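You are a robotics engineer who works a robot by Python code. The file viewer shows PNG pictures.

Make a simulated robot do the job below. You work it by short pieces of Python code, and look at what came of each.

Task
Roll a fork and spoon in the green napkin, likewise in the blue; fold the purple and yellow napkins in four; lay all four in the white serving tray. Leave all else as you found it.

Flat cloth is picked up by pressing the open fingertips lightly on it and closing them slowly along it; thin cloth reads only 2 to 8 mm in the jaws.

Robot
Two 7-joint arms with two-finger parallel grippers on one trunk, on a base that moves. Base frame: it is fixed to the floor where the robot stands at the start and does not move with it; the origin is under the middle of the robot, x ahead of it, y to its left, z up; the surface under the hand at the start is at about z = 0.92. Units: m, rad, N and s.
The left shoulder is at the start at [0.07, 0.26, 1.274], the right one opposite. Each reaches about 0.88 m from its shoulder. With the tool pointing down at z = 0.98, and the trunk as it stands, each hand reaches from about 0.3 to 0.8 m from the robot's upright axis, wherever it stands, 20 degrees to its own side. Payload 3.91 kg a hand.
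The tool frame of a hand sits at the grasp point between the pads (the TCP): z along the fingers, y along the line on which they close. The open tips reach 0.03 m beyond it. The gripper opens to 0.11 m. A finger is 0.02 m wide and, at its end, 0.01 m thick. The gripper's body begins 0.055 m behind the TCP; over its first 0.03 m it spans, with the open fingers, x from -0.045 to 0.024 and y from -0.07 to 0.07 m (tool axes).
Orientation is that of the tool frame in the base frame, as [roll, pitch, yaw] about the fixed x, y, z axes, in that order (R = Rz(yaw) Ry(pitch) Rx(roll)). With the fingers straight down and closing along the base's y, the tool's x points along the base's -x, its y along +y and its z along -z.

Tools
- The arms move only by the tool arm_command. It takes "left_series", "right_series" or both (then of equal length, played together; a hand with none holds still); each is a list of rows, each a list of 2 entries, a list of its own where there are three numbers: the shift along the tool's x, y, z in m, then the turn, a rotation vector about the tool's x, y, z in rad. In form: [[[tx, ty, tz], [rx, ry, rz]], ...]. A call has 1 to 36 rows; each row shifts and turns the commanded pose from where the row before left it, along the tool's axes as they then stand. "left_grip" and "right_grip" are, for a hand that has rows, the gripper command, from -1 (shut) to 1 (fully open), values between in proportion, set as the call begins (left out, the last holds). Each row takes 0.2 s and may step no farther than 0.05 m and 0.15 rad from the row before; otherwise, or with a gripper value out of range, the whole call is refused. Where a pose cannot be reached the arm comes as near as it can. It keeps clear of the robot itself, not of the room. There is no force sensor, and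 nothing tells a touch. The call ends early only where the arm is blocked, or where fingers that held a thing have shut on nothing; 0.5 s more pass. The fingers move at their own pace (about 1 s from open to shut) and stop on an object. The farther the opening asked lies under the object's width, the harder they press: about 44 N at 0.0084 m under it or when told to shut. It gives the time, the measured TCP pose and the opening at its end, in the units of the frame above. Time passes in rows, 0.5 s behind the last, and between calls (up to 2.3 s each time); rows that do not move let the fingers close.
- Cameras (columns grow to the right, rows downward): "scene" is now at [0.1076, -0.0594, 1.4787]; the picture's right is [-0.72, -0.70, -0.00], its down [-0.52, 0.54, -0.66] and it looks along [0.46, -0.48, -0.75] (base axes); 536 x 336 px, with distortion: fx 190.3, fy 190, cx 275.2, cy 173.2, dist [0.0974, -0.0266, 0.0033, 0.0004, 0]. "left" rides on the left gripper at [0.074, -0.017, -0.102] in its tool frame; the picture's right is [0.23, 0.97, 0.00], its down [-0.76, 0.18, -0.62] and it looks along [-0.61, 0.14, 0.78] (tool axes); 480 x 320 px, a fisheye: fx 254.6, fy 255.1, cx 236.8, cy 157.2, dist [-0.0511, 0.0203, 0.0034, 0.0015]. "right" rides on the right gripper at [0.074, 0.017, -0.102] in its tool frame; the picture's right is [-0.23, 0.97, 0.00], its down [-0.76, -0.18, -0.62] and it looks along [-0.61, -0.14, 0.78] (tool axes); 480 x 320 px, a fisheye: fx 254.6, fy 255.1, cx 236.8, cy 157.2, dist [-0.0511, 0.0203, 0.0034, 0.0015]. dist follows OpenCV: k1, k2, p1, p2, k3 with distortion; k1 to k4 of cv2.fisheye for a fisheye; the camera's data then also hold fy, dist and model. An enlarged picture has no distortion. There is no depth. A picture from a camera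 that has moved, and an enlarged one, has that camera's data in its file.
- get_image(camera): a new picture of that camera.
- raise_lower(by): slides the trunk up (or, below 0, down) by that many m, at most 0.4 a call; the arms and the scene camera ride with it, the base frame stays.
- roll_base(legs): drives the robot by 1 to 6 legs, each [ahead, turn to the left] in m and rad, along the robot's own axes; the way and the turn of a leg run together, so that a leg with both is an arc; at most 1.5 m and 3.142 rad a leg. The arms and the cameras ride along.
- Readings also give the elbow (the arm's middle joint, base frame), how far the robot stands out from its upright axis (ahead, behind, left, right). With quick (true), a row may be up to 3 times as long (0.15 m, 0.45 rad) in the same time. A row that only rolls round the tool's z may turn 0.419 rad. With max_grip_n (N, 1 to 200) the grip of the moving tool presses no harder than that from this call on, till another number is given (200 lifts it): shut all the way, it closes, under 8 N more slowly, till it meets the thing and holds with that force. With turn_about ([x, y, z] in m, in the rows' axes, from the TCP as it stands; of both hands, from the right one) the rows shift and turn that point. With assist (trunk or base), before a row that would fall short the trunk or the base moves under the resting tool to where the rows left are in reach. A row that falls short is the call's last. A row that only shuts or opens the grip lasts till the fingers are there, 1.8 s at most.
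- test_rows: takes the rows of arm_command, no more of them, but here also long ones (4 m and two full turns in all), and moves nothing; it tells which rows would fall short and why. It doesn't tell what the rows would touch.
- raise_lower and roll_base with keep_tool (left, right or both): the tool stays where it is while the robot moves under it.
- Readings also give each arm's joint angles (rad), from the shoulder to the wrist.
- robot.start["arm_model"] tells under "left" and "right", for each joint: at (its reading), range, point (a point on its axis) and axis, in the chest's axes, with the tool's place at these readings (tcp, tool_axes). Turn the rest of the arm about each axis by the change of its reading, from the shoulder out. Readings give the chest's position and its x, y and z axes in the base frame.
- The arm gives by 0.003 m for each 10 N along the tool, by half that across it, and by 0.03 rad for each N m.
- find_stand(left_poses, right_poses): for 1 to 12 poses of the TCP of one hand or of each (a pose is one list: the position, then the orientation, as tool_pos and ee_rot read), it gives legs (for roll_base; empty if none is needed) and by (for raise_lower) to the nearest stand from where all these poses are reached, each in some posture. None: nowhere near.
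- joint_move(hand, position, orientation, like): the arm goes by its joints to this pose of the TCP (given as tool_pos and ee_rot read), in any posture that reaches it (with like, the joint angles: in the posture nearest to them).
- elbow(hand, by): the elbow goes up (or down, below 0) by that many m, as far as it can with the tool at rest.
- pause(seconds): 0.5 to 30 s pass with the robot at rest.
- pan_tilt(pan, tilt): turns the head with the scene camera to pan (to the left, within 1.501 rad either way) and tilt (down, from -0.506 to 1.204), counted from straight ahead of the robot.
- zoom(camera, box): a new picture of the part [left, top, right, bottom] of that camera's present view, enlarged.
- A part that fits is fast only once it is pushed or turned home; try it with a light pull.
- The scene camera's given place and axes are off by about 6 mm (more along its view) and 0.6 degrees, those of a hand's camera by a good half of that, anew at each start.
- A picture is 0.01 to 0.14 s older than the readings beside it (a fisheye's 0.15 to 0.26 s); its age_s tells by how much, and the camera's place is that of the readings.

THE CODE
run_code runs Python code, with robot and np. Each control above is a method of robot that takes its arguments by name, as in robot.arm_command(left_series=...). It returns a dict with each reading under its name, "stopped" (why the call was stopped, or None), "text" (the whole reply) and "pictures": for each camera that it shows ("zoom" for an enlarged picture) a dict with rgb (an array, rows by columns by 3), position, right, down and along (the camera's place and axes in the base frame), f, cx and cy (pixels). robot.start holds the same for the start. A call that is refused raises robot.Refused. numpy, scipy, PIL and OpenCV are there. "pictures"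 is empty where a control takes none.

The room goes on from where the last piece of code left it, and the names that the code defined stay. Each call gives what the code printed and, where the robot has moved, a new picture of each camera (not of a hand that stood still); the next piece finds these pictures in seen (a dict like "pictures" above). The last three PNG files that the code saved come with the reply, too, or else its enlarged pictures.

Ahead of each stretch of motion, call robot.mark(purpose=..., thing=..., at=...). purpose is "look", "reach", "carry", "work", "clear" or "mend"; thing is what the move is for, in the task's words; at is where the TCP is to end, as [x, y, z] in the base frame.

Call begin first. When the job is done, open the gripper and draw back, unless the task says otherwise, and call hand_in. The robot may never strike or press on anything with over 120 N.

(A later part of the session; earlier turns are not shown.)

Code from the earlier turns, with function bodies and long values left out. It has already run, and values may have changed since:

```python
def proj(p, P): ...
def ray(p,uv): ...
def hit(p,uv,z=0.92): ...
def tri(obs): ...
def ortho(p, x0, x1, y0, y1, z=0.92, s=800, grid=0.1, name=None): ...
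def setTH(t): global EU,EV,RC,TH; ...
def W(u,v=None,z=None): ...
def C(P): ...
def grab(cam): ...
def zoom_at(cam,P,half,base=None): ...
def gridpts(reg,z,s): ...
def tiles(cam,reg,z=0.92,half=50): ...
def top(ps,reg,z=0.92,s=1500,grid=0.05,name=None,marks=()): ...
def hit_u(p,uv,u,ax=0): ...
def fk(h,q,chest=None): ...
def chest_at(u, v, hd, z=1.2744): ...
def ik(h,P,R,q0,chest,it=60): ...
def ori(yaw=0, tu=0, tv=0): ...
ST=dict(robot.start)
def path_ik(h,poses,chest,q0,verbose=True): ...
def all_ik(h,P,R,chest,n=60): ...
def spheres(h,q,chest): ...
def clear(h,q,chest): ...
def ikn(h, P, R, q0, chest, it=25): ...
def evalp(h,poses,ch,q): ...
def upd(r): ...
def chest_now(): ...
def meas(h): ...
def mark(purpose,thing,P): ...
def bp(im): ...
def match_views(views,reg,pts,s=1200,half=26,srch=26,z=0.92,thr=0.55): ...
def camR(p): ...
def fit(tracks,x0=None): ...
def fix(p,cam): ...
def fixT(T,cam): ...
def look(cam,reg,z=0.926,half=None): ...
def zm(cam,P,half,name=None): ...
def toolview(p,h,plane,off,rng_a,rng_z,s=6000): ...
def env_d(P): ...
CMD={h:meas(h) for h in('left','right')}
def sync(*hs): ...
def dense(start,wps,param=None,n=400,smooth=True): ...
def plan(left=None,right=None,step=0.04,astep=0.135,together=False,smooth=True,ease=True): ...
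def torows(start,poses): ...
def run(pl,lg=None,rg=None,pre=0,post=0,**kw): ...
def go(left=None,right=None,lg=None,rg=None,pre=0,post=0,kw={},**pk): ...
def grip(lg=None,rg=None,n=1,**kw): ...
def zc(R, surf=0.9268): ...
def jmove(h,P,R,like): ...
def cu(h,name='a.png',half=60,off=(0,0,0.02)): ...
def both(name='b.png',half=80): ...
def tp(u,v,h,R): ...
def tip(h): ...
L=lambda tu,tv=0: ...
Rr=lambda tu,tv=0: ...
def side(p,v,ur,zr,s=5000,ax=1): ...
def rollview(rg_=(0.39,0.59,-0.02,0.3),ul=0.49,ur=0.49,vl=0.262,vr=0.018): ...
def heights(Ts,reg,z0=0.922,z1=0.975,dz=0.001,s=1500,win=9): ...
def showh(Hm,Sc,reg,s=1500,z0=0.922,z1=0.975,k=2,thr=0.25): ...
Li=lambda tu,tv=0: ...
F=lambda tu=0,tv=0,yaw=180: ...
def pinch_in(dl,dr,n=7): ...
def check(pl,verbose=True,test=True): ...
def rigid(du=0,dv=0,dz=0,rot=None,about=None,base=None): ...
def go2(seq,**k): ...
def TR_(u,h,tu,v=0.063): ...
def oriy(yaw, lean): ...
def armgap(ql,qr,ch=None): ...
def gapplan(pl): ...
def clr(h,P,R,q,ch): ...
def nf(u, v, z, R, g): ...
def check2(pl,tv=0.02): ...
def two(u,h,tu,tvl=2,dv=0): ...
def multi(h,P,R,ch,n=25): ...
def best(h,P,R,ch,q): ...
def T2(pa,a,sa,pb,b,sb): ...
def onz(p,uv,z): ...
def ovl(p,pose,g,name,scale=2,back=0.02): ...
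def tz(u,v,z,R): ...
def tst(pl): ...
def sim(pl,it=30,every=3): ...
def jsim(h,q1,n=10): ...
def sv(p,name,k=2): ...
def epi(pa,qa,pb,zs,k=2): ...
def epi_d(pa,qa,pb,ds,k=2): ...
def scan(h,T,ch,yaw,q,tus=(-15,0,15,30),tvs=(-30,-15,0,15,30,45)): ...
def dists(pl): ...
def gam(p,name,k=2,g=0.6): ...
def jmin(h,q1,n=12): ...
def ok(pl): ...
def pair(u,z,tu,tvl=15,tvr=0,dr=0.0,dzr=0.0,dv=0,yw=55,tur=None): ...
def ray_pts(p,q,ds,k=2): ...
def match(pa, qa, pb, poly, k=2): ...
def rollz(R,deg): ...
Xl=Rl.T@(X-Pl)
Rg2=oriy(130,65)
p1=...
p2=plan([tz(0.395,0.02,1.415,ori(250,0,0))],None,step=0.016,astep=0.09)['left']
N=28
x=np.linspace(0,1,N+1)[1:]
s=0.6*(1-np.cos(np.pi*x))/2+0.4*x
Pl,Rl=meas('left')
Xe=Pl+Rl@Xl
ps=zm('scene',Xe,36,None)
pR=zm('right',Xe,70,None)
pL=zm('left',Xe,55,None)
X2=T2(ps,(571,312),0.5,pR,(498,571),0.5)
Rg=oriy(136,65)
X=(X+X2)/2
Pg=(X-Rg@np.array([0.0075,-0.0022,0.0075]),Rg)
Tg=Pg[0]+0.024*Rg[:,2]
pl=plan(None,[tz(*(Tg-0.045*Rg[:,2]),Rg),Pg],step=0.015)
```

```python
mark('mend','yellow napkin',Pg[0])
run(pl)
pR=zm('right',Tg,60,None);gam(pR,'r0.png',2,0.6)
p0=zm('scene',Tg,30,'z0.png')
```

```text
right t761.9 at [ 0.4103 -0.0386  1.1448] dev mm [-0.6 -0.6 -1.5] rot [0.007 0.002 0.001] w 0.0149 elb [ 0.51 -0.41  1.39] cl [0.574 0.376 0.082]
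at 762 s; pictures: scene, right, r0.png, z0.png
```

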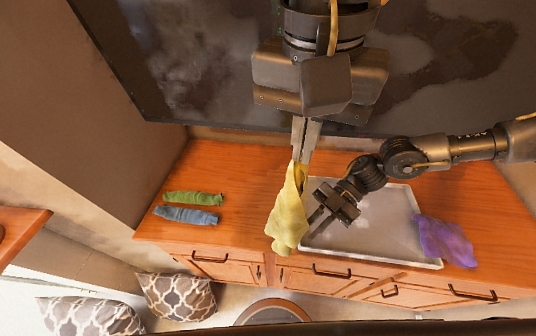

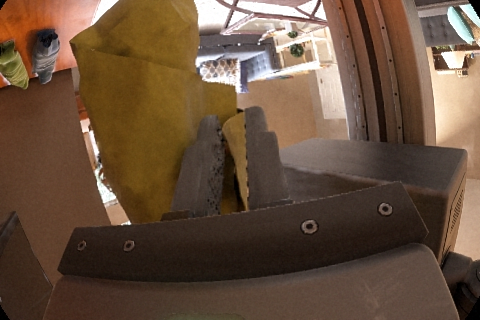

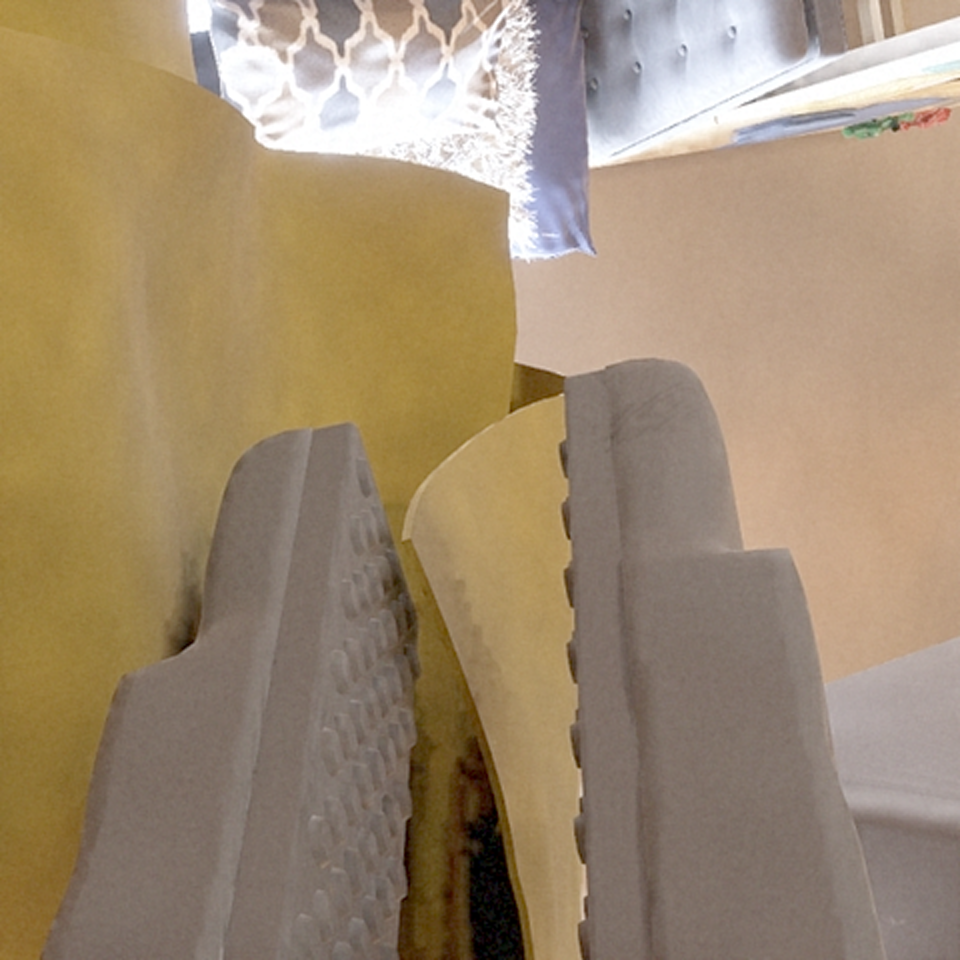

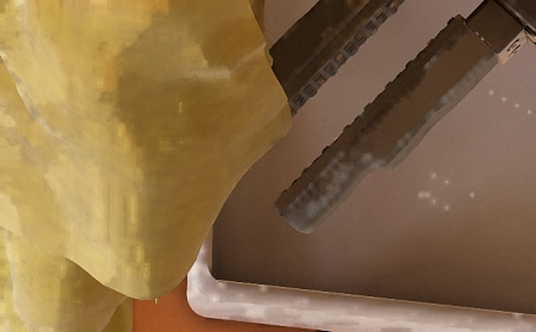

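```python
grip(rg=0.0,n=1,max_grip_n=20)
pR=zm('right',Tg,60,None);gam(pR,'r0.png',1,0.6)
from scipy.interpolate import PchipInterpolator as PC
S=[0,0.35,0.7,1]
fa=PC(S,[[0.395,0.02,1.415,-15,0,0],[0.40,0.085,1.415,95,0,0],[0.41,0.165,1.39,200,-3,5],[0.42,0.258,1.30,270,-6,16]])
fb=PC(S,[[*Tg,136,65*np.cos(np.radians(136)),65*np.sin(np.radians(136))],[0.40,-0.03,1.18,120,-28,48],[0.41,-0.035,1.245,95,-10,28],[0.42,-0.026,1.30,65,-8,4]])
N=44;x=np.linspace(0,1,N+1)[1:];s=0.3*(1-np.cos(np.pi*x))/2+0.7*x
pl={'left':[tz(*fa(a)[:3],ori(*fa(a)[3:])) for a in s],'right':[tz(*fb(a)[:3],ori(*fb(a)[3:])) for a in s]}
print(max(np.linalg.norm(r[1]) for r in torows(CMD['left'],pl['left'])))
tst(pl);sim(pl,every=6);gapplan(pl);dists(pl)
```

```text
right t763.0 at [ 0.4104 -0.0392  1.1448] dev mm [-0.5 -1.2 -1.5] rot [ 0.009  0.004 -0.001] w 0.0016 elb [ 0.51 -0.41  1.39] cl [0.574 0.375 0.082]
0.14519863279198575
44 right hand would fall short: row 25, 27 (row 25: joint 3, 4 at its end (1 is at the shoulder); short by 0.005 m and 0.035 rad; another posture of the arm reaches the last pose; with assist the robot looks for a place from which the rows are in reach)
l 0 0.000 0.20 [ 2.7  -0.06 -1.83  1.9  -0.73  0.94 -2.81] elb [0.28 0.27 1.75] wr [0.4  0.02 1.63] [0.24 0.82 0.23]
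l 6 0.000 0.37 [ 2.6  -0.   -1.7   1.92 -0.96  0.89 -2.26] elb [0.31 0.29 1.74] wr [0.4  0.04 1.63] [0.21 0.84 0.22]
l 12 0.000 0.38 [ 2.58  0.06 -1.7   1.97 -0.99  0.88 -1.54] elb [0.31 0.32 1.73] wr [0.4  0.07 1.63] [0.19 0.83 0.2 ]
l 18 0.000 0.39 [ 2.58  0.13 -1.73  2.03 -1.01  0.88 -0.76] elb [0.31 0.34 1.73] wr [0.4  0.1  1.63] [0.16 0.88 0.2 ]
l 24 0.000 0.39 [ 2.58  0.18 -1.79  2.06 -1.03  0.88  0.03] elb [0.3  0.36 1.73] wr [0.41 0.13 1.62] [0.15 0.93 0.16]
l 30 0.000 0.39 [ 2.57  0.21 -1.88  2.11 -1.06  0.87  0.69] elb [0.31 0.37 1.73] wr [0.42 0.15 1.6 ] [0.14 0.96 0.17]
l 36 0.000 0.34 [ 2.53  0.21 -1.97  2.17 -1.08  0.79  1.23] elb [0.32 0.38 1.72] wr [0.43 0.18 1.56] [0.13 0.99 0.19]
l 42 0.000 0.29 [ 2.47  0.2  -2.07  2.23 -1.1   0.68  1.63] elb [0.34 0.38 1.7 ] wr [0.44 0.2  1.51] [0.12 1.   0.18]
l 43 0.000 0.28 [ 2.45  0.19 -2.09  2.23 -1.1   0.67  1.68] elb [0.35 0.38 1.7 ] wr [0.44 0.2  1.5 ] [0.12 1.   0.17]
r 0 0.000 0.41 [ 1.42  0.8  -1.88  2.1  -0.55  0.61  0.76] elb [ 0.5  -0.43  1.36] wr [ 0.53 -0.16  1.23] [0.57 0.36 0.08]
r 6 0.000 0.32 [ 1.31  0.88 -1.65  2.19 -0.68  0.49  0.82] elb [ 0.48 -0.45  1.34] wr [ 0.52 -0.17  1.25] [0.58 0.34 0.1 ]
r 12 0.000 0.22 [ 1.36  0.93 -1.62  2.3  -0.67  0.37  0.98] elb [ 0.47 -0.47  1.36] wr [ 0.5  -0.18  1.28] [0.59 0.32 0.12]
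r 18 0.000 0.10 [ 1.48  0.95 -1.64  2.42 -0.68  0.24  1.21] elb [ 0.47 -0.47  1.39] wr [ 0.48 -0.18  1.32] [0.6  0.32 0.13]
r 24 0.016 0.01 [ 1.83  0.84 -1.79  2.5  -0.73  0.13  1.65] elb [ 0.49 -0.44  1.48] wr [ 0.46 -0.16  1.39] [0.59 0.35 0.11]
r 30 0.016 0.01 [ 2.1   0.67 -1.86  2.5  -0.77  0.21  2.08] elb [ 0.49 -0.39  1.57] wr [ 0.45 -0.12  1.44] [0.58 0.4  0.11]
r 36 0.000 0.06 [ 2.23  0.52 -1.85  2.45 -0.84  0.39  2.41] elb [ 0.48 -0.34  1.62] wr [ 0.45 -0.09  1.48] [0.56 0.45 0.12]
r 42 0.000 0.16 [ 2.32  0.39 -1.84  2.35 -0.9   0.56  2.64] elb [ 0.47 -0.29  1.65] wr [ 0.45 -0.05  1.51] [0.53 0.5  0.13]
r 43 0.000 0.18 [ 2.32  0.37 -1.84  2.33 -0.92  0.59  2.67] elb [ 0.47 -0.29  1.66] wr [ 0.45 -0.04  1.51] [0.53 0.5  0.13]
arm gap min 0.124 at row 43, end 0.124
[0.281 0.28  0.279 0.277 0.276 0.275 0.274 0.272 0.271 0.269 0.268 0.267
 0.265 0.264 0.263 0.262 0.261 0.26  0.258 0.256 0.254 0.252 0.251 0.249
 0.248 0.247 0.246 0.246 0.247 0.247 0.248 0.249 0.25  0.251 0.253 0.255
 0.257 0.26  0.263 0.267 0.271 0.275 0.279 0.284]
at 763 s; pictures: scene, right, r0.png
```

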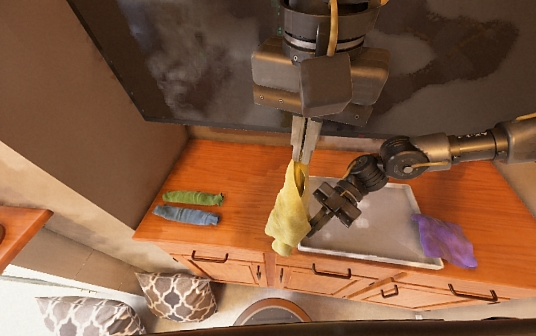

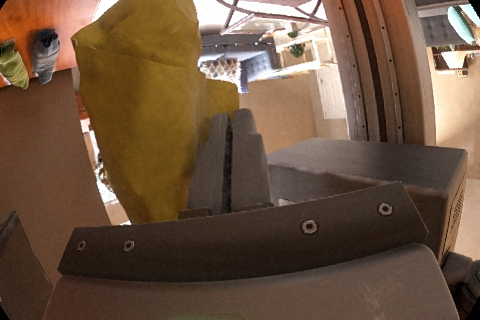

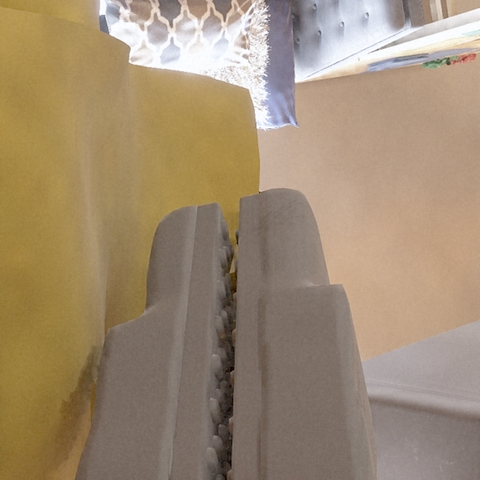

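```python
fa=PC(S,[[0.395,0.02,1.415,-15,0,0],[0.43,0.09,1.415,95,0,0],[0.46,0.17,1.39,200,0,5],[0.465,0.26,1.30,270,-2,15]])
fb=PC(S,[[*Tg,136,65*np.cos(np.radians(136)),65*np.sin(np.radians(136))],[0.43,-0.02,1.18,120,-28,48],[0.46,-0.025,1.245,95,-14,26],[0.465,-0.026,1.30,70,-10,6]])
pl={'left':[tz(*fa(a)[:3],ori(*fa(a)[3:])) for a in s],'right':[tz(*fb(a)[:3],ori(*fb(a)[3:])) for a in s]}
o=ok(pl);print(o);sim({'right':pl['right']},every=6);gapplan(pl);dists(pl)
if o[0]:
    mark('mend','yellow napkin',pl['left'][-1][0])
    run(pl)
    upd(robot.pause(seconds=1.5))
    ps=zm('scene',[0.465,0.115,1.17],85,None);sv(ps,'z1.png',2)
    both('b.png',80)
```

```text
(True, 'every row is in reach')
r 0 0.000 0.42 [ 1.43  0.8  -1.88  2.1  -0.55  0.61  0.76] elb [ 0.5  -0.43  1.36] wr [ 0.53 -0.16  1.23] [0.57 0.36 0.08]
r 6 0.000 0.36 [ 1.33  0.86 -1.66  2.15 -0.68  0.51  0.82] elb [ 0.49 -0.45  1.35] wr [ 0.53 -0.17  1.25] [0.58 0.34 0.09]
r 12 0.000 0.29 [ 1.38  0.89 -1.63  2.22 -0.68  0.41  0.96] elb [ 0.48 -0.45  1.36] wr [ 0.52 -0.17  1.28] [0.58 0.34 0.1 ]
r 18 0.000 0.23 [ 1.49  0.9  -1.63  2.28 -0.7   0.33  1.18] elb [ 0.48 -0.46  1.39] wr [ 0.52 -0.17  1.32] [0.59 0.33 0.1 ]
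r 24 0.000 0.19 [ 1.78  0.8  -1.73  2.32 -0.79  0.3   1.56] elb [ 0.5  -0.43  1.47] wr [ 0.51 -0.15  1.39] [0.58 0.36 0.1 ]
r 30 0.000 0.21 [ 2.02  0.65 -1.82  2.3  -0.86  0.38  1.91] elb [ 0.5  -0.38  1.55] wr [ 0.51 -0.11  1.44] [0.57 0.41 0.1 ]
r 36 0.000 0.26 [ 2.17  0.53 -1.87  2.26 -0.91  0.49  2.18] elb [ 0.5  -0.34  1.6 ] wr [ 0.5  -0.08  1.48] [0.56 0.45 0.1 ]
r 42 0.000 0.32 [ 2.27  0.42 -1.9   2.19 -0.96  0.61  2.36] elb [ 0.48 -0.31  1.64] wr [ 0.5  -0.05  1.51] [0.54 0.48 0.12]
r 43 0.000 0.33 [ 2.28  0.4  -1.9   2.18 -0.96  0.63  2.39] elb [ 0.48 -0.3   1.64] wr [ 0.5  -0.05  1.51] [0.53 0.49 0.12]
arm gap min 0.139 at row 43, end 0.139
[0.281 0.28  0.279 0.277 0.276 0.274 0.273 0.271 0.27  0.268 0.267 0.265
 0.264 0.262 0.261 0.26  0.259 0.257 0.255 0.253 0.251 0.249 0.247 0.246
 0.244 0.243 0.243 0.242 0.243 0.243 0.244 0.245 0.246 0.248 0.25  0.252
 0.255 0.258 0.262 0.266 0.271 0.276 0.281 0.286]
left t773.2 at [0.4644 0.2555 1.3218] dev mm [-1.5  1.7 -1.4] rot [-0.005 -0.004  0.001] w 0.0018 elb [0.36 0.39 1.68] cl [0.101 1.006 0.138]
right t773.2 at [ 0.4679 -0.0299  1.3227] dev mm [-1.3 -1.4 -0.8] rot [ 0.002  0.    -0.002] w 0.0016 elb [ 0.47 -0.3   1.65] cl [0.536 0.492 0.121]
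at 775 s; pictures: scene, right, left, z1.png, b.png
```

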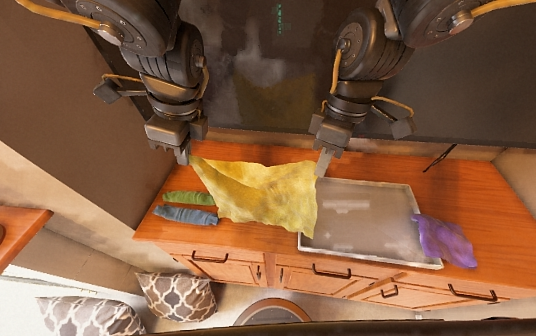

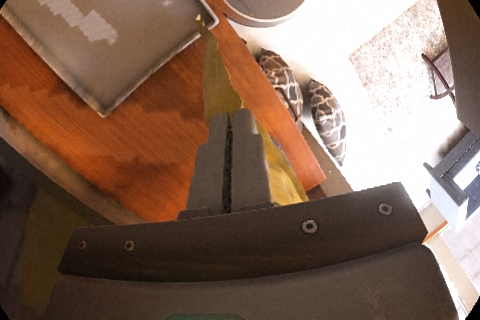

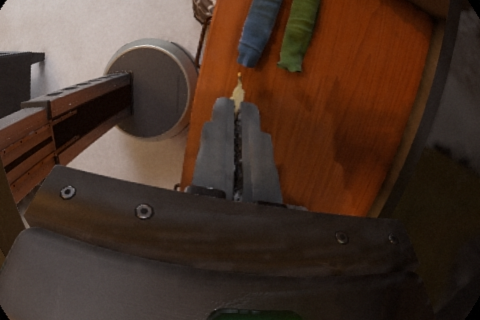

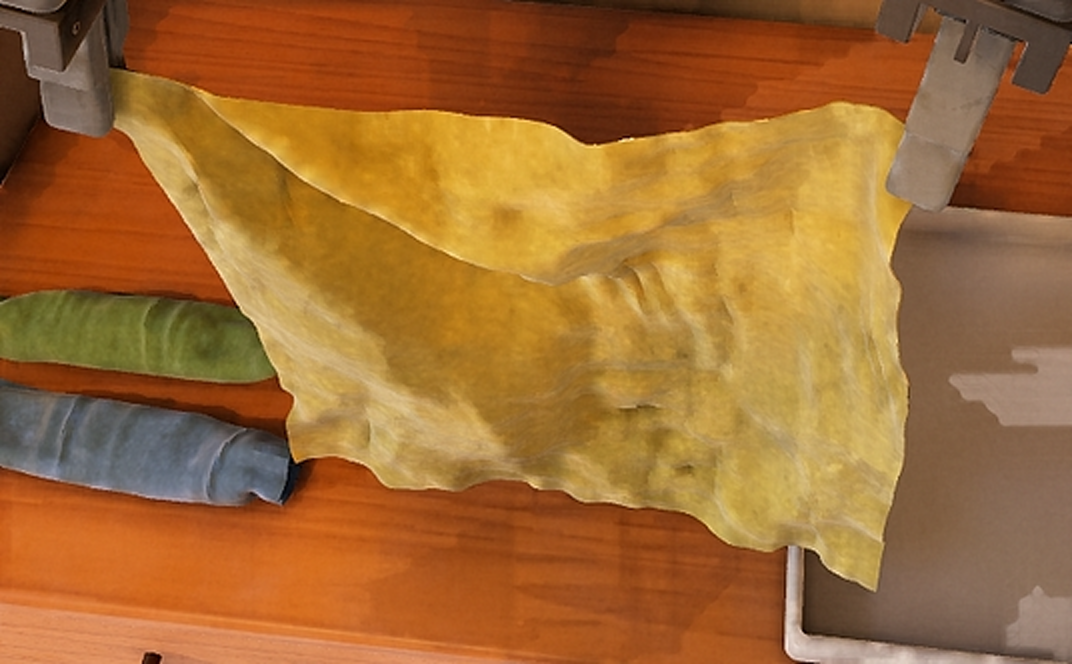

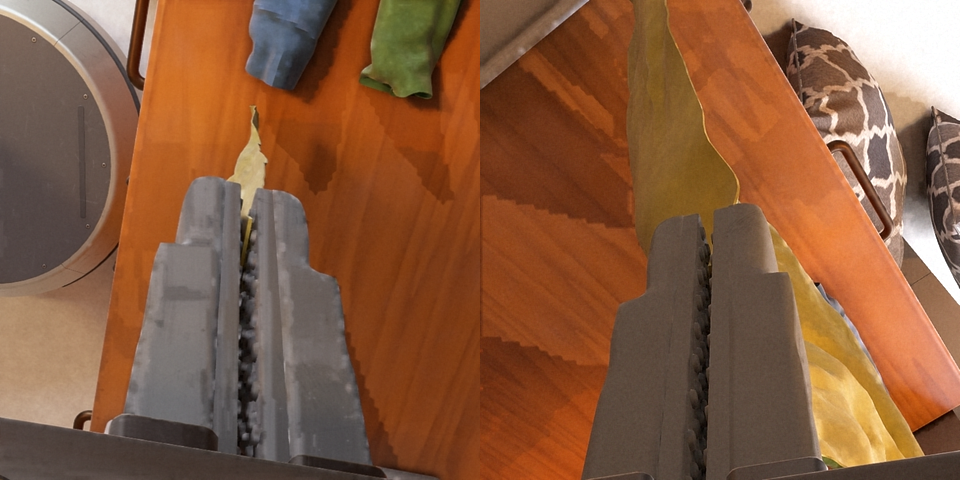

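```python
VL,VR=0.265,-0.036
wp=[pair(0.40,1.295,-12,18,-2),pair(0.368,1.225,-15,20,-8),pair(0.44,1.205,-8,16,-5),pair(0.51,1.195,4),pair(0.575,1.168,16)]
pl=plan([w[0] for w in wp],[w[1] for w in wp],step=0.016,astep=0.08,together=True)
check2(pl);gapplan(pl);dists(pl)
mark('work','yellow napkin',pl['left'][-1][0])
run(pl)
ps=zm('scene',[0.48,0.115,0.98],80,None);sv(ps,'z1.png',2)
both('b.png',110)
```

```text
left 24 rows; err 0.000 margin 0.17 clear L/R/TV/back [0.105 0.996 0.056 0.298] [14  9 23 23] q [ 2.06  0.13 -2.22  1.98 -1.13 -0.03  1.58] elb [0.44 0.37 1.58]
right 24 rows; err 0.000 margin 0.02 clear L/R/TV/back [0.507 0.495 0.058 0.3  ] [ 9  0 23 23] q [ 2.05  0.22 -2.13  2.15 -1.07 -0.08  2.6 ] elb [ 0.53 -0.23  1.58]
arm gap min 0.085 at row 9, end 0.114
[0.288 0.292 0.296 0.299 0.301 0.301 0.301 0.301 0.301 0.301 0.301 0.301
 0.301 0.301 0.301 0.301 0.301 0.301 0.301 0.301 0.301 0.301 0.301 0.301]
left t780.0 at [0.5675 0.2602 1.189 ] dev mm [-0.9  1.3 -1.3] rot [-0.001  0.003 -0.002] w 0.0018 elb [0.44 0.37 1.58] cl [0.105 1.007 0.057]
right t780.0 at [ 0.5676 -0.0371  1.1906] dev mm [-0.7 -1.1 -0.5] rot [ 0.005  0.002 -0.   ] w 0.0016 elb [ 0.52 -0.22  1.59] cl [0.527 0.568 0.059]
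at 780 s; pictures: scene, right, left, z1.png, b.png
```

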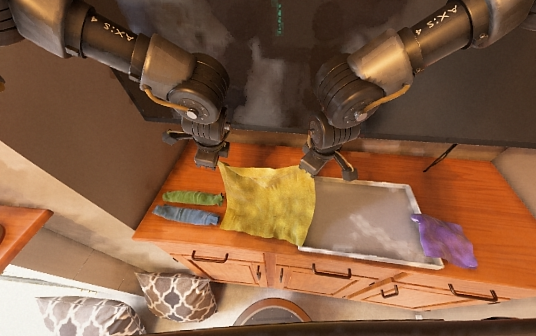

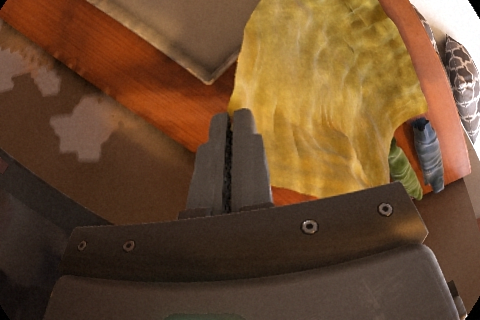

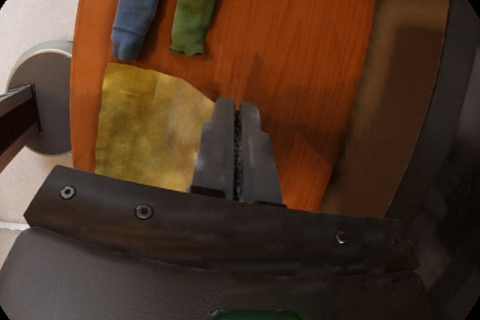

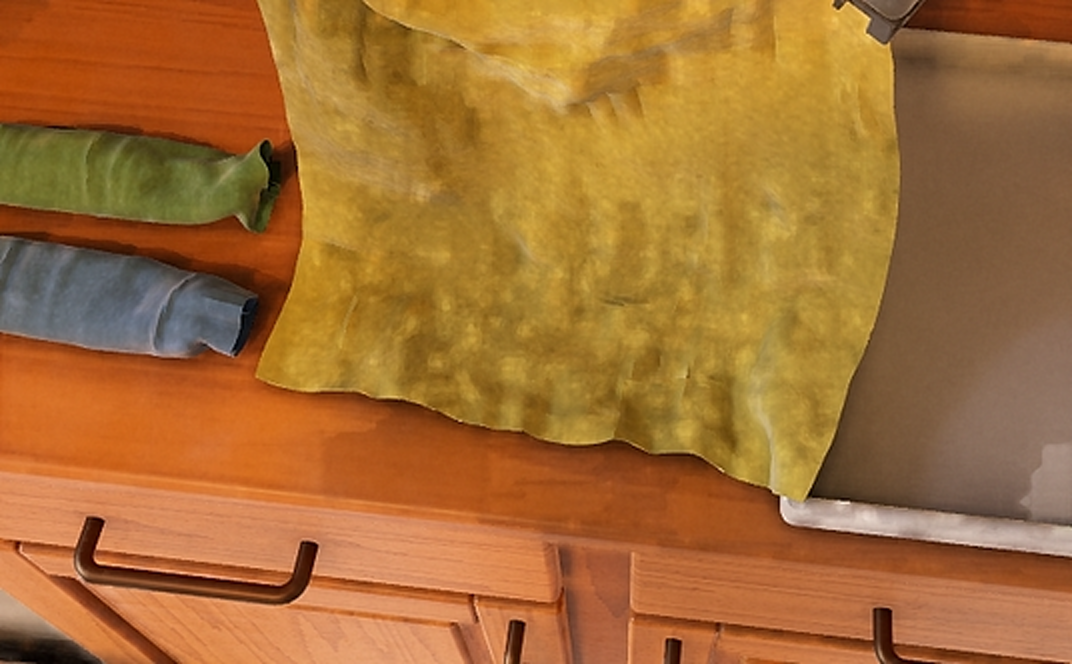

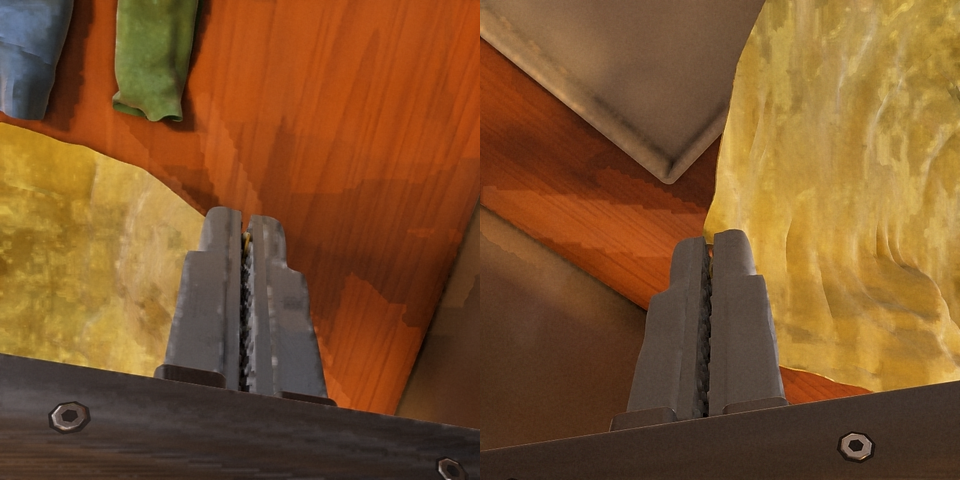

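```python
for q,z in [((257,377),0.926),((310,391),0.926),((400,400),0.93),((480,427),0.926),((570,443),0.926),((660,453),0.926),((730,473),0.94),((803,502),0.958)]:
    print(q,np.round(onz(ps,np.array(q)/2,z),3))
pl_=robot.get_image(camera='left')['pictures']['left']
pL=zm('left',[0.45,0.22,0.93],70,None);gam(pL,'l.png',2,0.7)
pR=zm('right',[0.44,0.02,0.95],90,None);gam(pR,'r.png',2,0.7)
```

```text
(257, 377) [0.463 0.268 0.926]
(310, 391) [0.459 0.237 0.926]
(400, 400) [0.458 0.186 0.93 ]
(480, 427) [0.45  0.141 0.926]
(570, 443) [0.447 0.092 0.926]
(660, 453) [0.447 0.044 0.926]
(730, 473) [0.436 0.007 0.94 ]
(803, 502) [ 0.42  -0.029  0.958]
at 781 s; pictures: l.png, r.png
```

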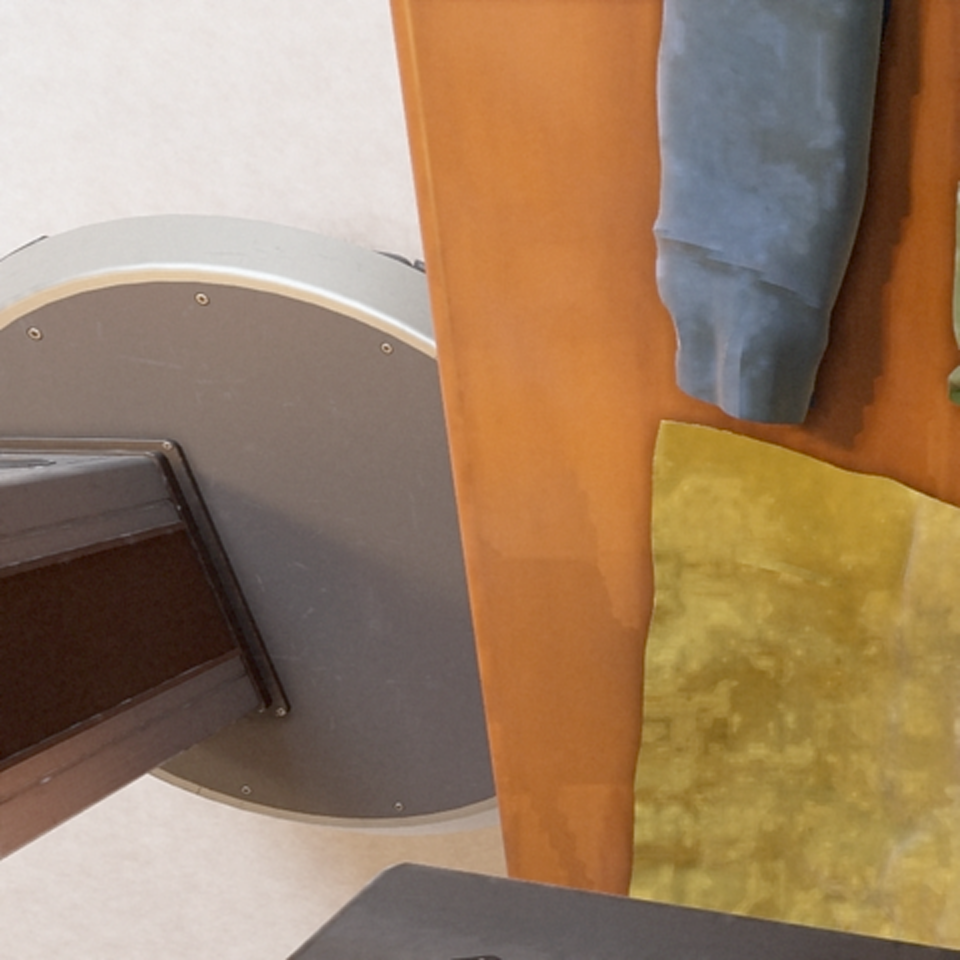

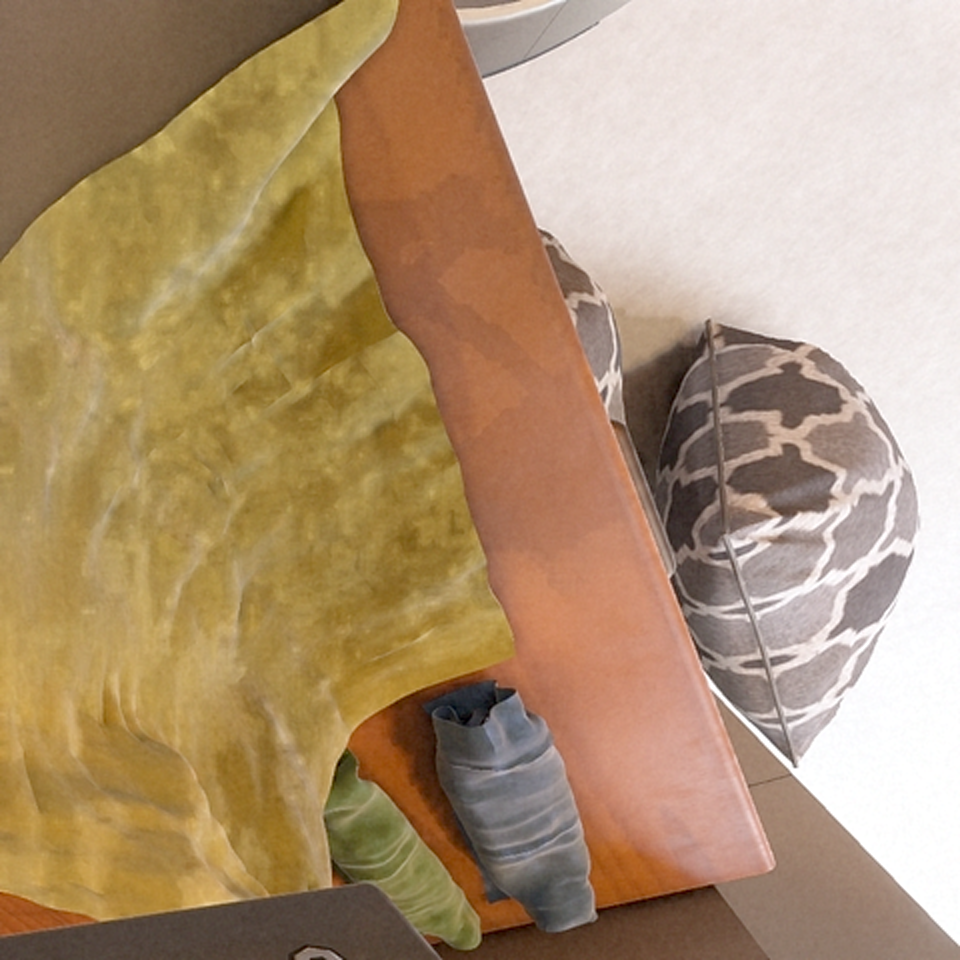

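```python
def pr(ul,zl,ur,zr,tu,vl=0.263,vr=-0.035,tvl=15,tvr=0,yw=55,tur=None): return tz(ul,vl,zl,L(tu,tvl)),tz(ur,vr,zr,ori(yw,tu if tur is None else tur,tvr))
wp=[pr(0.622,1.11,0.607,1.118,24),pr(0.638,1.062,0.618,1.075,28),pr(0.585,1.025,0.56,1.04,24,0.262),pr(0.525,0.985,0.495,1.005,20,0.26,-0.034),pr(0.487,0.952,0.452,0.978,16,0.259,-0.033,tur=14)]
pl=plan([w[0] for w in wp],[w[1] for w in wp],step=0.014,astep=0.07,together=True)
check2(pl);gapplan(pl);dists(pl);sim(pl,every=6)
```

```text
left 24 rows; err 0.000 margin 0.23 clear L/R/TV/back [0.101 0.994 0.024 0.256] [12 23  5  8] q [ 1.49  0.09 -2.29  1.95 -1.23 -0.57  1.76] elb [0.48 0.36 1.37]
right 24 rows; err 0.000 margin 0.05 clear L/R/TV/back [0.504 0.568 0.037 0.279] [23  0 12  8] q [ 1.52  0.01 -2.24  2.2  -1.21 -0.6   2.95] elb [ 0.56 -0.14  1.38]
arm gap min 0.078 at row 23, end 0.078
[0.301 0.3   0.299 0.299 0.299 0.298 0.299 0.299 0.299 0.299 0.299 0.299
 0.299 0.299 0.298 0.298 0.298 0.297 0.297 0.296 0.296 0.296 0.295 0.295]
l 0 0.000 0.32 [ 2.04  0.14 -2.21  1.96 -1.15 -0.06  1.57] elb [0.44 0.37 1.57] wr [0.52 0.21 1.36] [0.11 1.01 0.05]
l 6 0.000 0.30 [ 1.82  0.14 -2.2   1.81 -1.17 -0.35  1.5 ] elb [0.47 0.37 1.49] wr [0.54 0.21 1.28] [0.1  1.01 0.02]
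l 12 0.000 0.28 [ 1.67  0.14 -2.2   1.81 -1.19 -0.5   1.54] elb [0.48 0.38 1.43] wr [0.51 0.21 1.22] [0.1  1.01 0.08]
l 18 0.000 0.25 [ 1.59  0.11 -2.26  1.93 -1.22 -0.55  1.71] elb [0.48 0.37 1.4 ] wr [0.46 0.21 1.19] [0.11 1.   0.12]
l 23 0.000 0.23 [ 1.49  0.09 -2.28  1.95 -1.24 -0.57  1.76] elb [0.48 0.36 1.36] wr [0.43 0.2  1.15] [0.12 0.99 0.12]
r 0 0.000 0.37 [ 2.04  0.23 -2.12  2.14 -1.09 -0.1   2.6 ] elb [ 0.53 -0.23  1.57] wr [ 0.52 -0.04  1.37] [0.53 0.56 0.06]
r 6 0.000 0.32 [ 1.86  0.19 -2.16  2.07 -1.14 -0.39  2.59] elb [ 0.55 -0.21  1.51] wr [ 0.52 -0.03  1.3 ] [0.52 0.58 0.04]
r 12 0.000 0.29 [ 1.72  0.15 -2.19  2.08 -1.18 -0.54  2.68] elb [ 0.56 -0.19  1.45] wr [ 0.49 -0.03  1.24] [0.52 0.6  0.04]
r 18 0.000 0.09 [ 1.63  0.03 -2.24  2.19 -1.22 -0.6   2.92] elb [ 0.56 -0.15  1.42] wr [ 0.43 -0.03  1.21] [0.51 0.62 0.04]
r 23 0.000 0.05 [ 1.52  0.01 -2.24  2.2  -1.22 -0.6   2.95] elb [ 0.56 -0.15  1.38] wr [ 0.4  -0.03  1.19] [0.5  0.62 0.04]
at 781 s; pictures: scene
```

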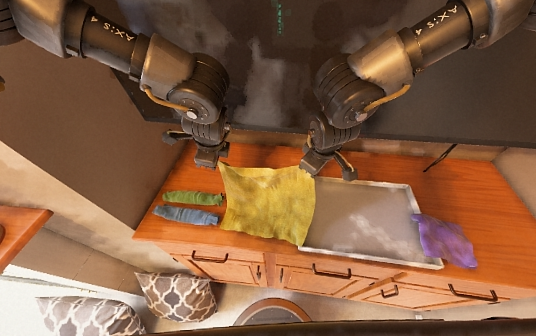

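```python
wp=[pr(0.62,1.11,0.607,1.118,26,yw=60),pr(0.638,1.062,0.618,1.075,31,yw=64),pr(0.585,1.025,0.56,1.04,25,0.262,yw=70),pr(0.525,0.985,0.495,1.005,20,0.26,-0.034,yw=75)]
pl=plan([w[0] for w in wp],[w[1] for w in wp],step=0.014,astep=0.07,together=True)
check2(pl);gapplan(pl)
mark('work','yellow napkin',pl['left'][-1][0])
run(pl)
ps=zm('scene',[0.51,0.115,0.93],80,None);sv(ps,'z1.png',2)
pL=zm('left',[0.50,0.25,0.94],100,None);gam(pL,'l.png',2,0.7)
pR=zm('right',[0.48,-0.02,0.96],110,None);gam(pR,'r.png',2,0.7)
```

```text
left 20 rows; err 0.000 margin 0.24 clear L/R/TV/back [0.101 0.996 0.029 0.261] [11 19  5  8] q [ 1.58  0.1  -2.27  1.94 -1.23 -0.56  1.73] elb [0.48 0.36 1.4 ]
right 20 rows; err 0.000 margin 0.26 clear L/R/TV/back [0.505 0.569 0.038 0.28 ] [19  0 11 11] q [ 1.62  0.01 -2.27  2.2  -1.21 -0.61  2.6 ] elb [ 0.56 -0.14  1.41]
arm gap min 0.080 at row 19, end 0.080
left t785.7 at [0.5157 0.2549 1.0058] dev mm [-1.2  1.  -1. ] rot [-0.003  0.002 -0.   ] w 0.0018 elb [0.48 0.37 1.39] cl [0.105 0.999 0.124]
right t785.7 at [ 0.4857 -0.0342  1.0266] dev mm [-1.1 -0.2 -1. ] rot [0.006 0.002 0.   ] w 0.0016 elb [ 0.56 -0.15  1.4 ] cl [0.506 0.618 0.041]
at 787 s; pictures: scene, right, left, z1.png, l.png, r.png
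```

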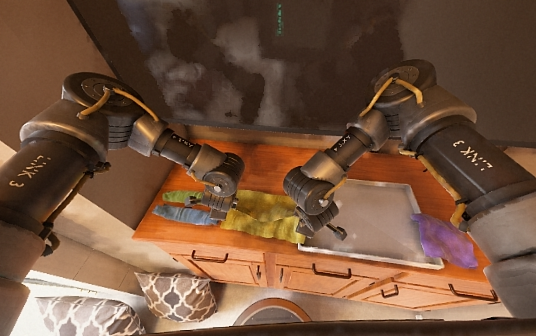

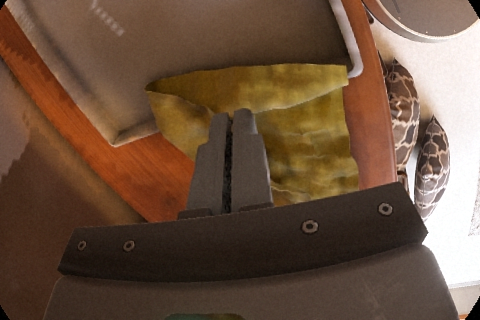

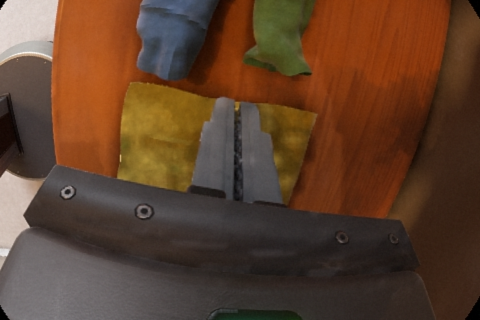

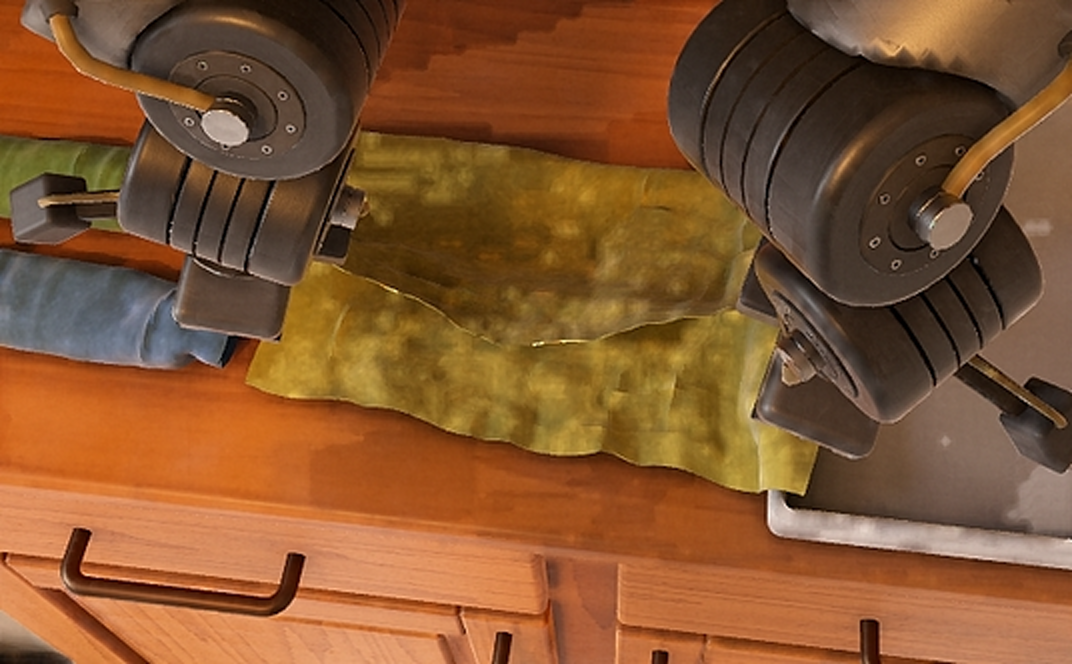

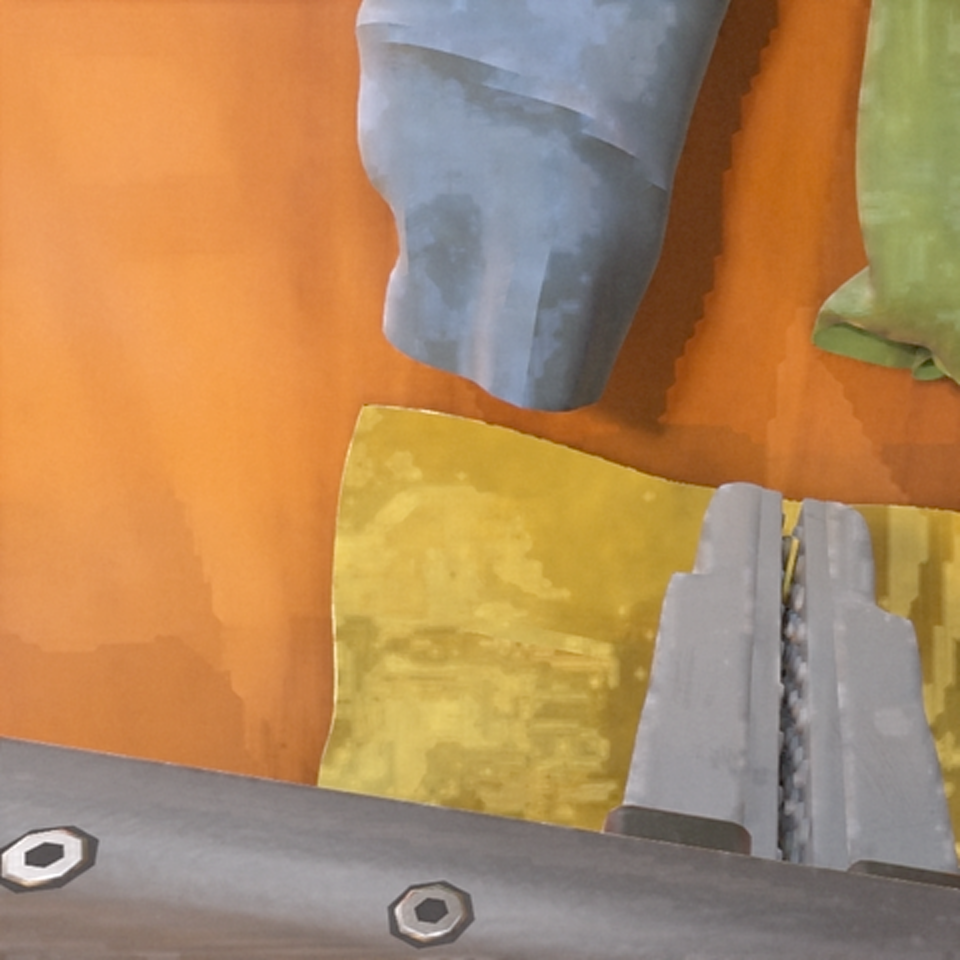

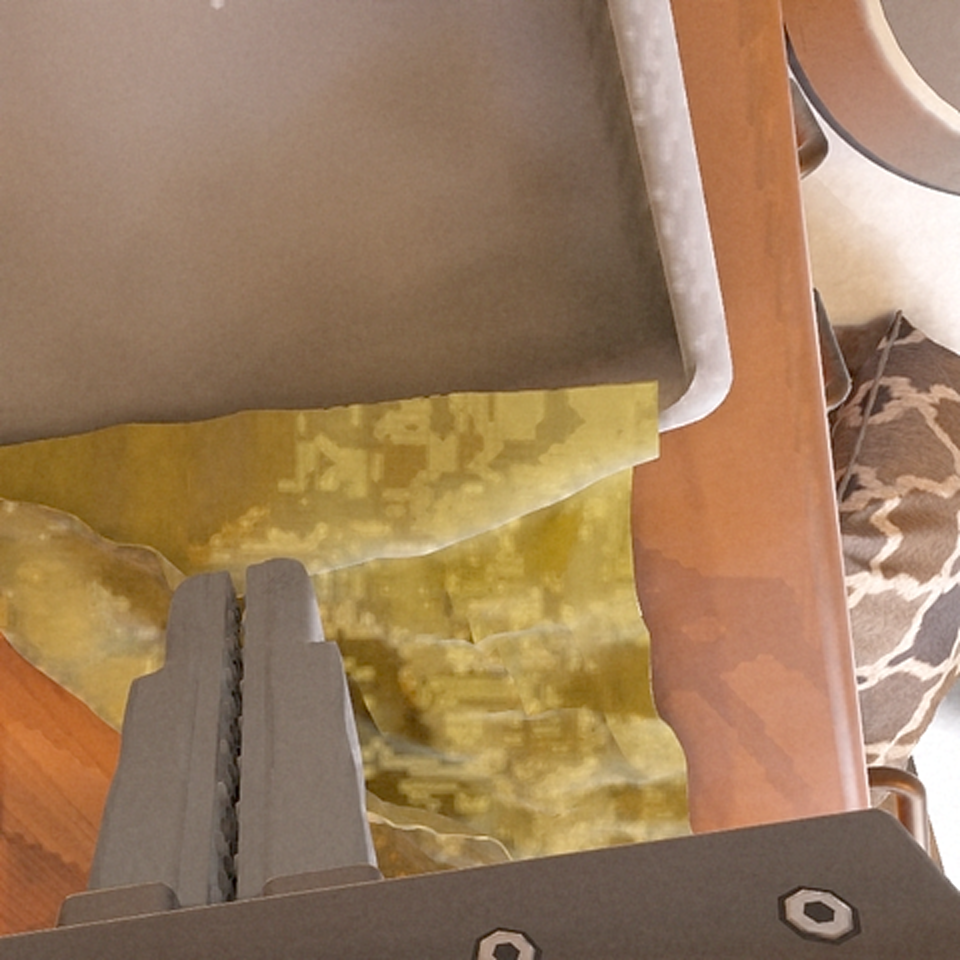

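```python
print('L corner',np.round(onz(pL,np.array((363,406))/2,0.926),4),np.round(onz(ps,np.array((246,380))/2,0.926),4))
print('R corner',np.round(onz(pR,np.array((657,382))/2,0.958),4),np.round(onz(ps,np.array((805,496))/2,0.958),4));T2(pR,(657,382),0.5,ps,(805,496),0.5)
for q,z in [((370,133),0.93),((520,147),0.93),((680,170),0.93),((540,345),0.95),((560,456),0.926)]: print(q,np.round(onz(ps,np.array(q)/2,z),3))
print('blue end',np.round(onz(pL,np.array((530,410))/2,0.95),4),np.round(onz(pL,np.array((530,410))/2,0.93),4))
```

```text
L corner [0.4657 0.268  0.926 ] [0.4685 0.2679 0.926 ]
R corner [ 0.4276 -0.0327  0.958 ] [ 0.4295 -0.0358  0.958 ]
[ 0.4273 -0.0353  0.9638] [array([-0.6,  0.5]), array([0.1, 0.2])]
(370, 133) [0.633 0.236 0.93 ]
(520, 147) [0.633 0.141 0.93 ]
(680, 170) [0.628 0.042 0.93 ]
(540, 345) [0.497 0.108 0.95 ]
(560, 456) [0.447 0.09  0.926]
blue end [0.4906 0.2747 0.95  ] [0.4939 0.2716 0.93  ]
at 787 s; pictures: none, as the robot has not moved
```

```python
wp=[pr(0.497,0.962,0.462,0.987,18,0.258,-0.032,yw=77),pr(0.479,0.945,0.441,0.976,16,0.257,-0.031,yw=78,tur=14)]
pl=plan([w[0] for w in wp],[w[1] for w in wp],step=0.012,astep=0.07,together=True)
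check2(pl);gapplan(pl)
mark('work','yellow napkin',pl['left'][-1][0])
run(pl)
ps=zm('scene',[0.51,0.115,0.93],80,None);sv(ps,'z1.png',2)
both('b.png',110)
```

```text
left 7 rows; err 0.000 margin 0.22 clear L/R/TV/back [0.112 0.99  0.122 0.359] [0 6 2 0] q [ 1.48  0.08 -2.29  1.96 -1.24 -0.59  1.79] elb [0.48 0.36 1.36]
right 7 rows; err 0.000 margin 0.23 clear L/R/TV/back [0.499 0.62  0.043 0.285] [3 0 0 0] q [ 1.53 -0.04 -2.27  2.22 -1.2  -0.61  2.61] elb [ 0.55 -0.13  1.38]
arm gap min 0.072 at row 4, end 0.073
left t788.5 at [0.471  0.2521 0.9667] dev mm [-1.4  1.2 -0.6] rot [-0.003  0.001 -0.   ] w 0.0018 elb [0.47 0.36 1.35] cl [0.114 0.993 0.127]
right t788.5 at [ 0.4345 -0.0307  0.9982] dev mm [-0.7  0.3 -1.1] rot [ 0.004 -0.001 -0.001] w 0.0016 elb [ 0.55 -0.13  1.37] cl [0.5   0.623 0.048]
at 789 s; pictures: scene, right, left, z1.png, b.png
```

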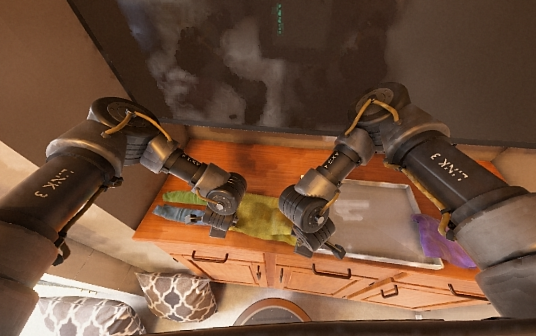

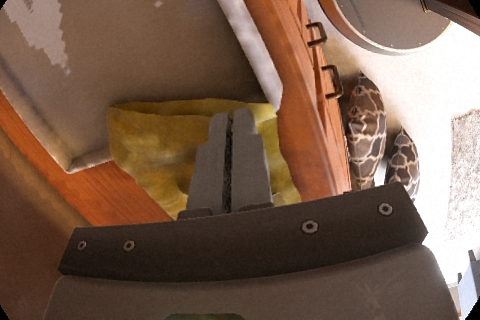

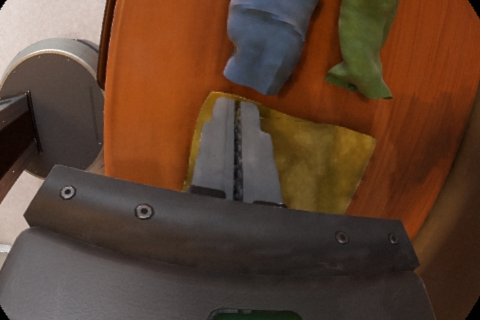

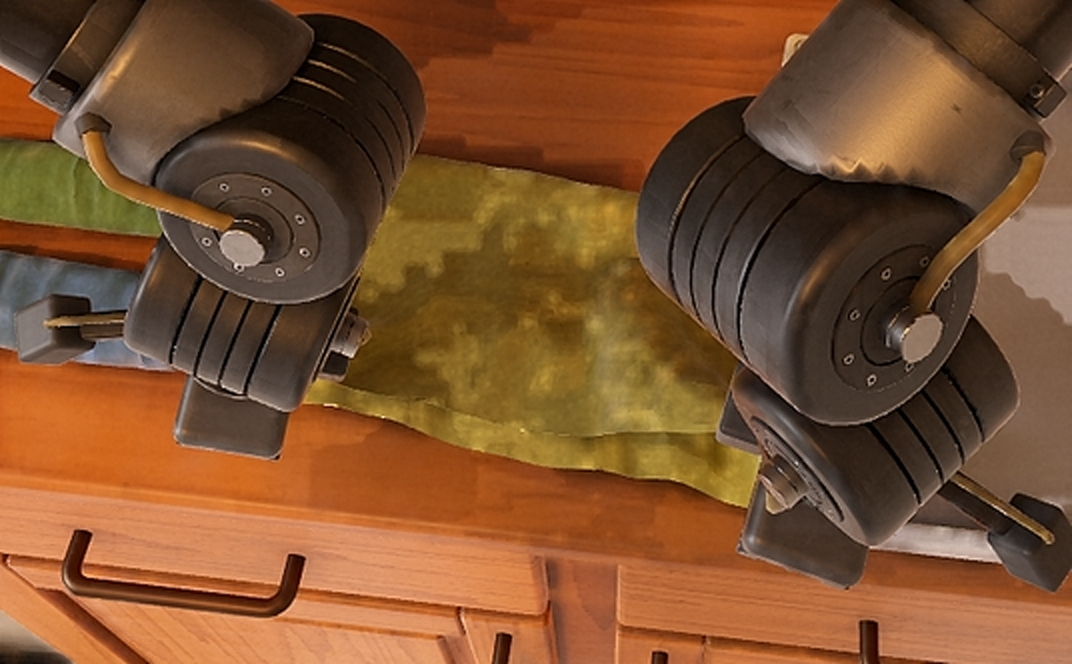

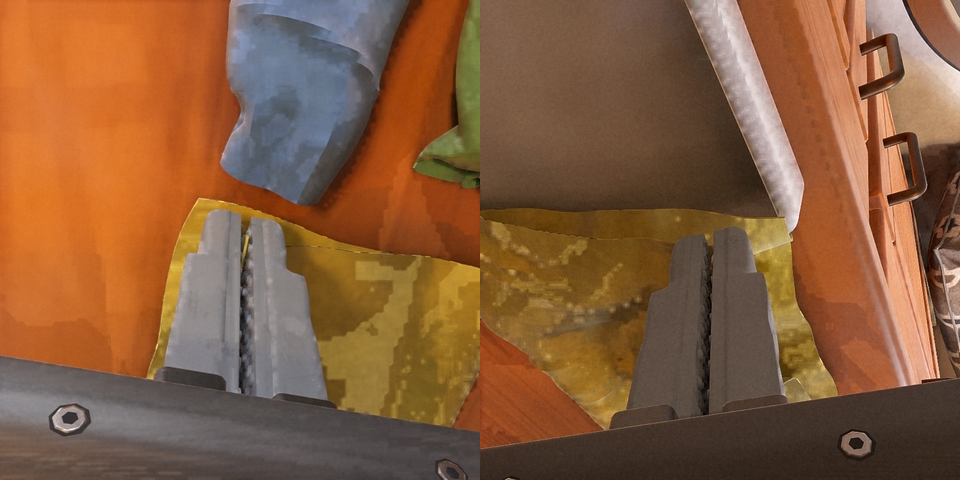

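```python
for q,z in [((420,155),0.93),((530,172),0.93),((630,190),0.93),((420,399),0.935),((545,434),0.932),((680,432),0.95),((400,424),0.926),((560,468),0.926),((680,482),0.926)]: print(q,np.round(onz(ps,np.array(q)/2,z),3))
cl=cu('left',None,110);cr=cu('right',None,110)
print('L corner',np.round(onz(cl,(199,198),0.926),4),'R corner',np.round(onz(cr,(307,218),0.961),4),tip('left'),tip('right'))
```

```text
(420, 155) [0.622 0.202 0.93 ]
(530, 172) [0.618 0.133 0.93 ]
(630, 190) [0.612 0.071 0.93 ]
(420, 399) [0.466 0.169 0.935]
(545, 434) [0.456 0.1   0.932]
(680, 432) [0.459 0.029 0.95 ]
(400, 424) [0.455 0.179 0.926]
(560, 468) [0.441 0.09  0.926]
(680, 482) [0.441 0.026 0.926]
L corner [0.4676 0.2696 0.926 ] R corner [ 0.4177 -0.0316  0.961 ] [0.47753433 0.25815898 0.94441024] [ 0.44032293 -0.03058133  0.97491955]
at 789 s; pictures: 2809_zoom.png, 2811_zoom.png
```

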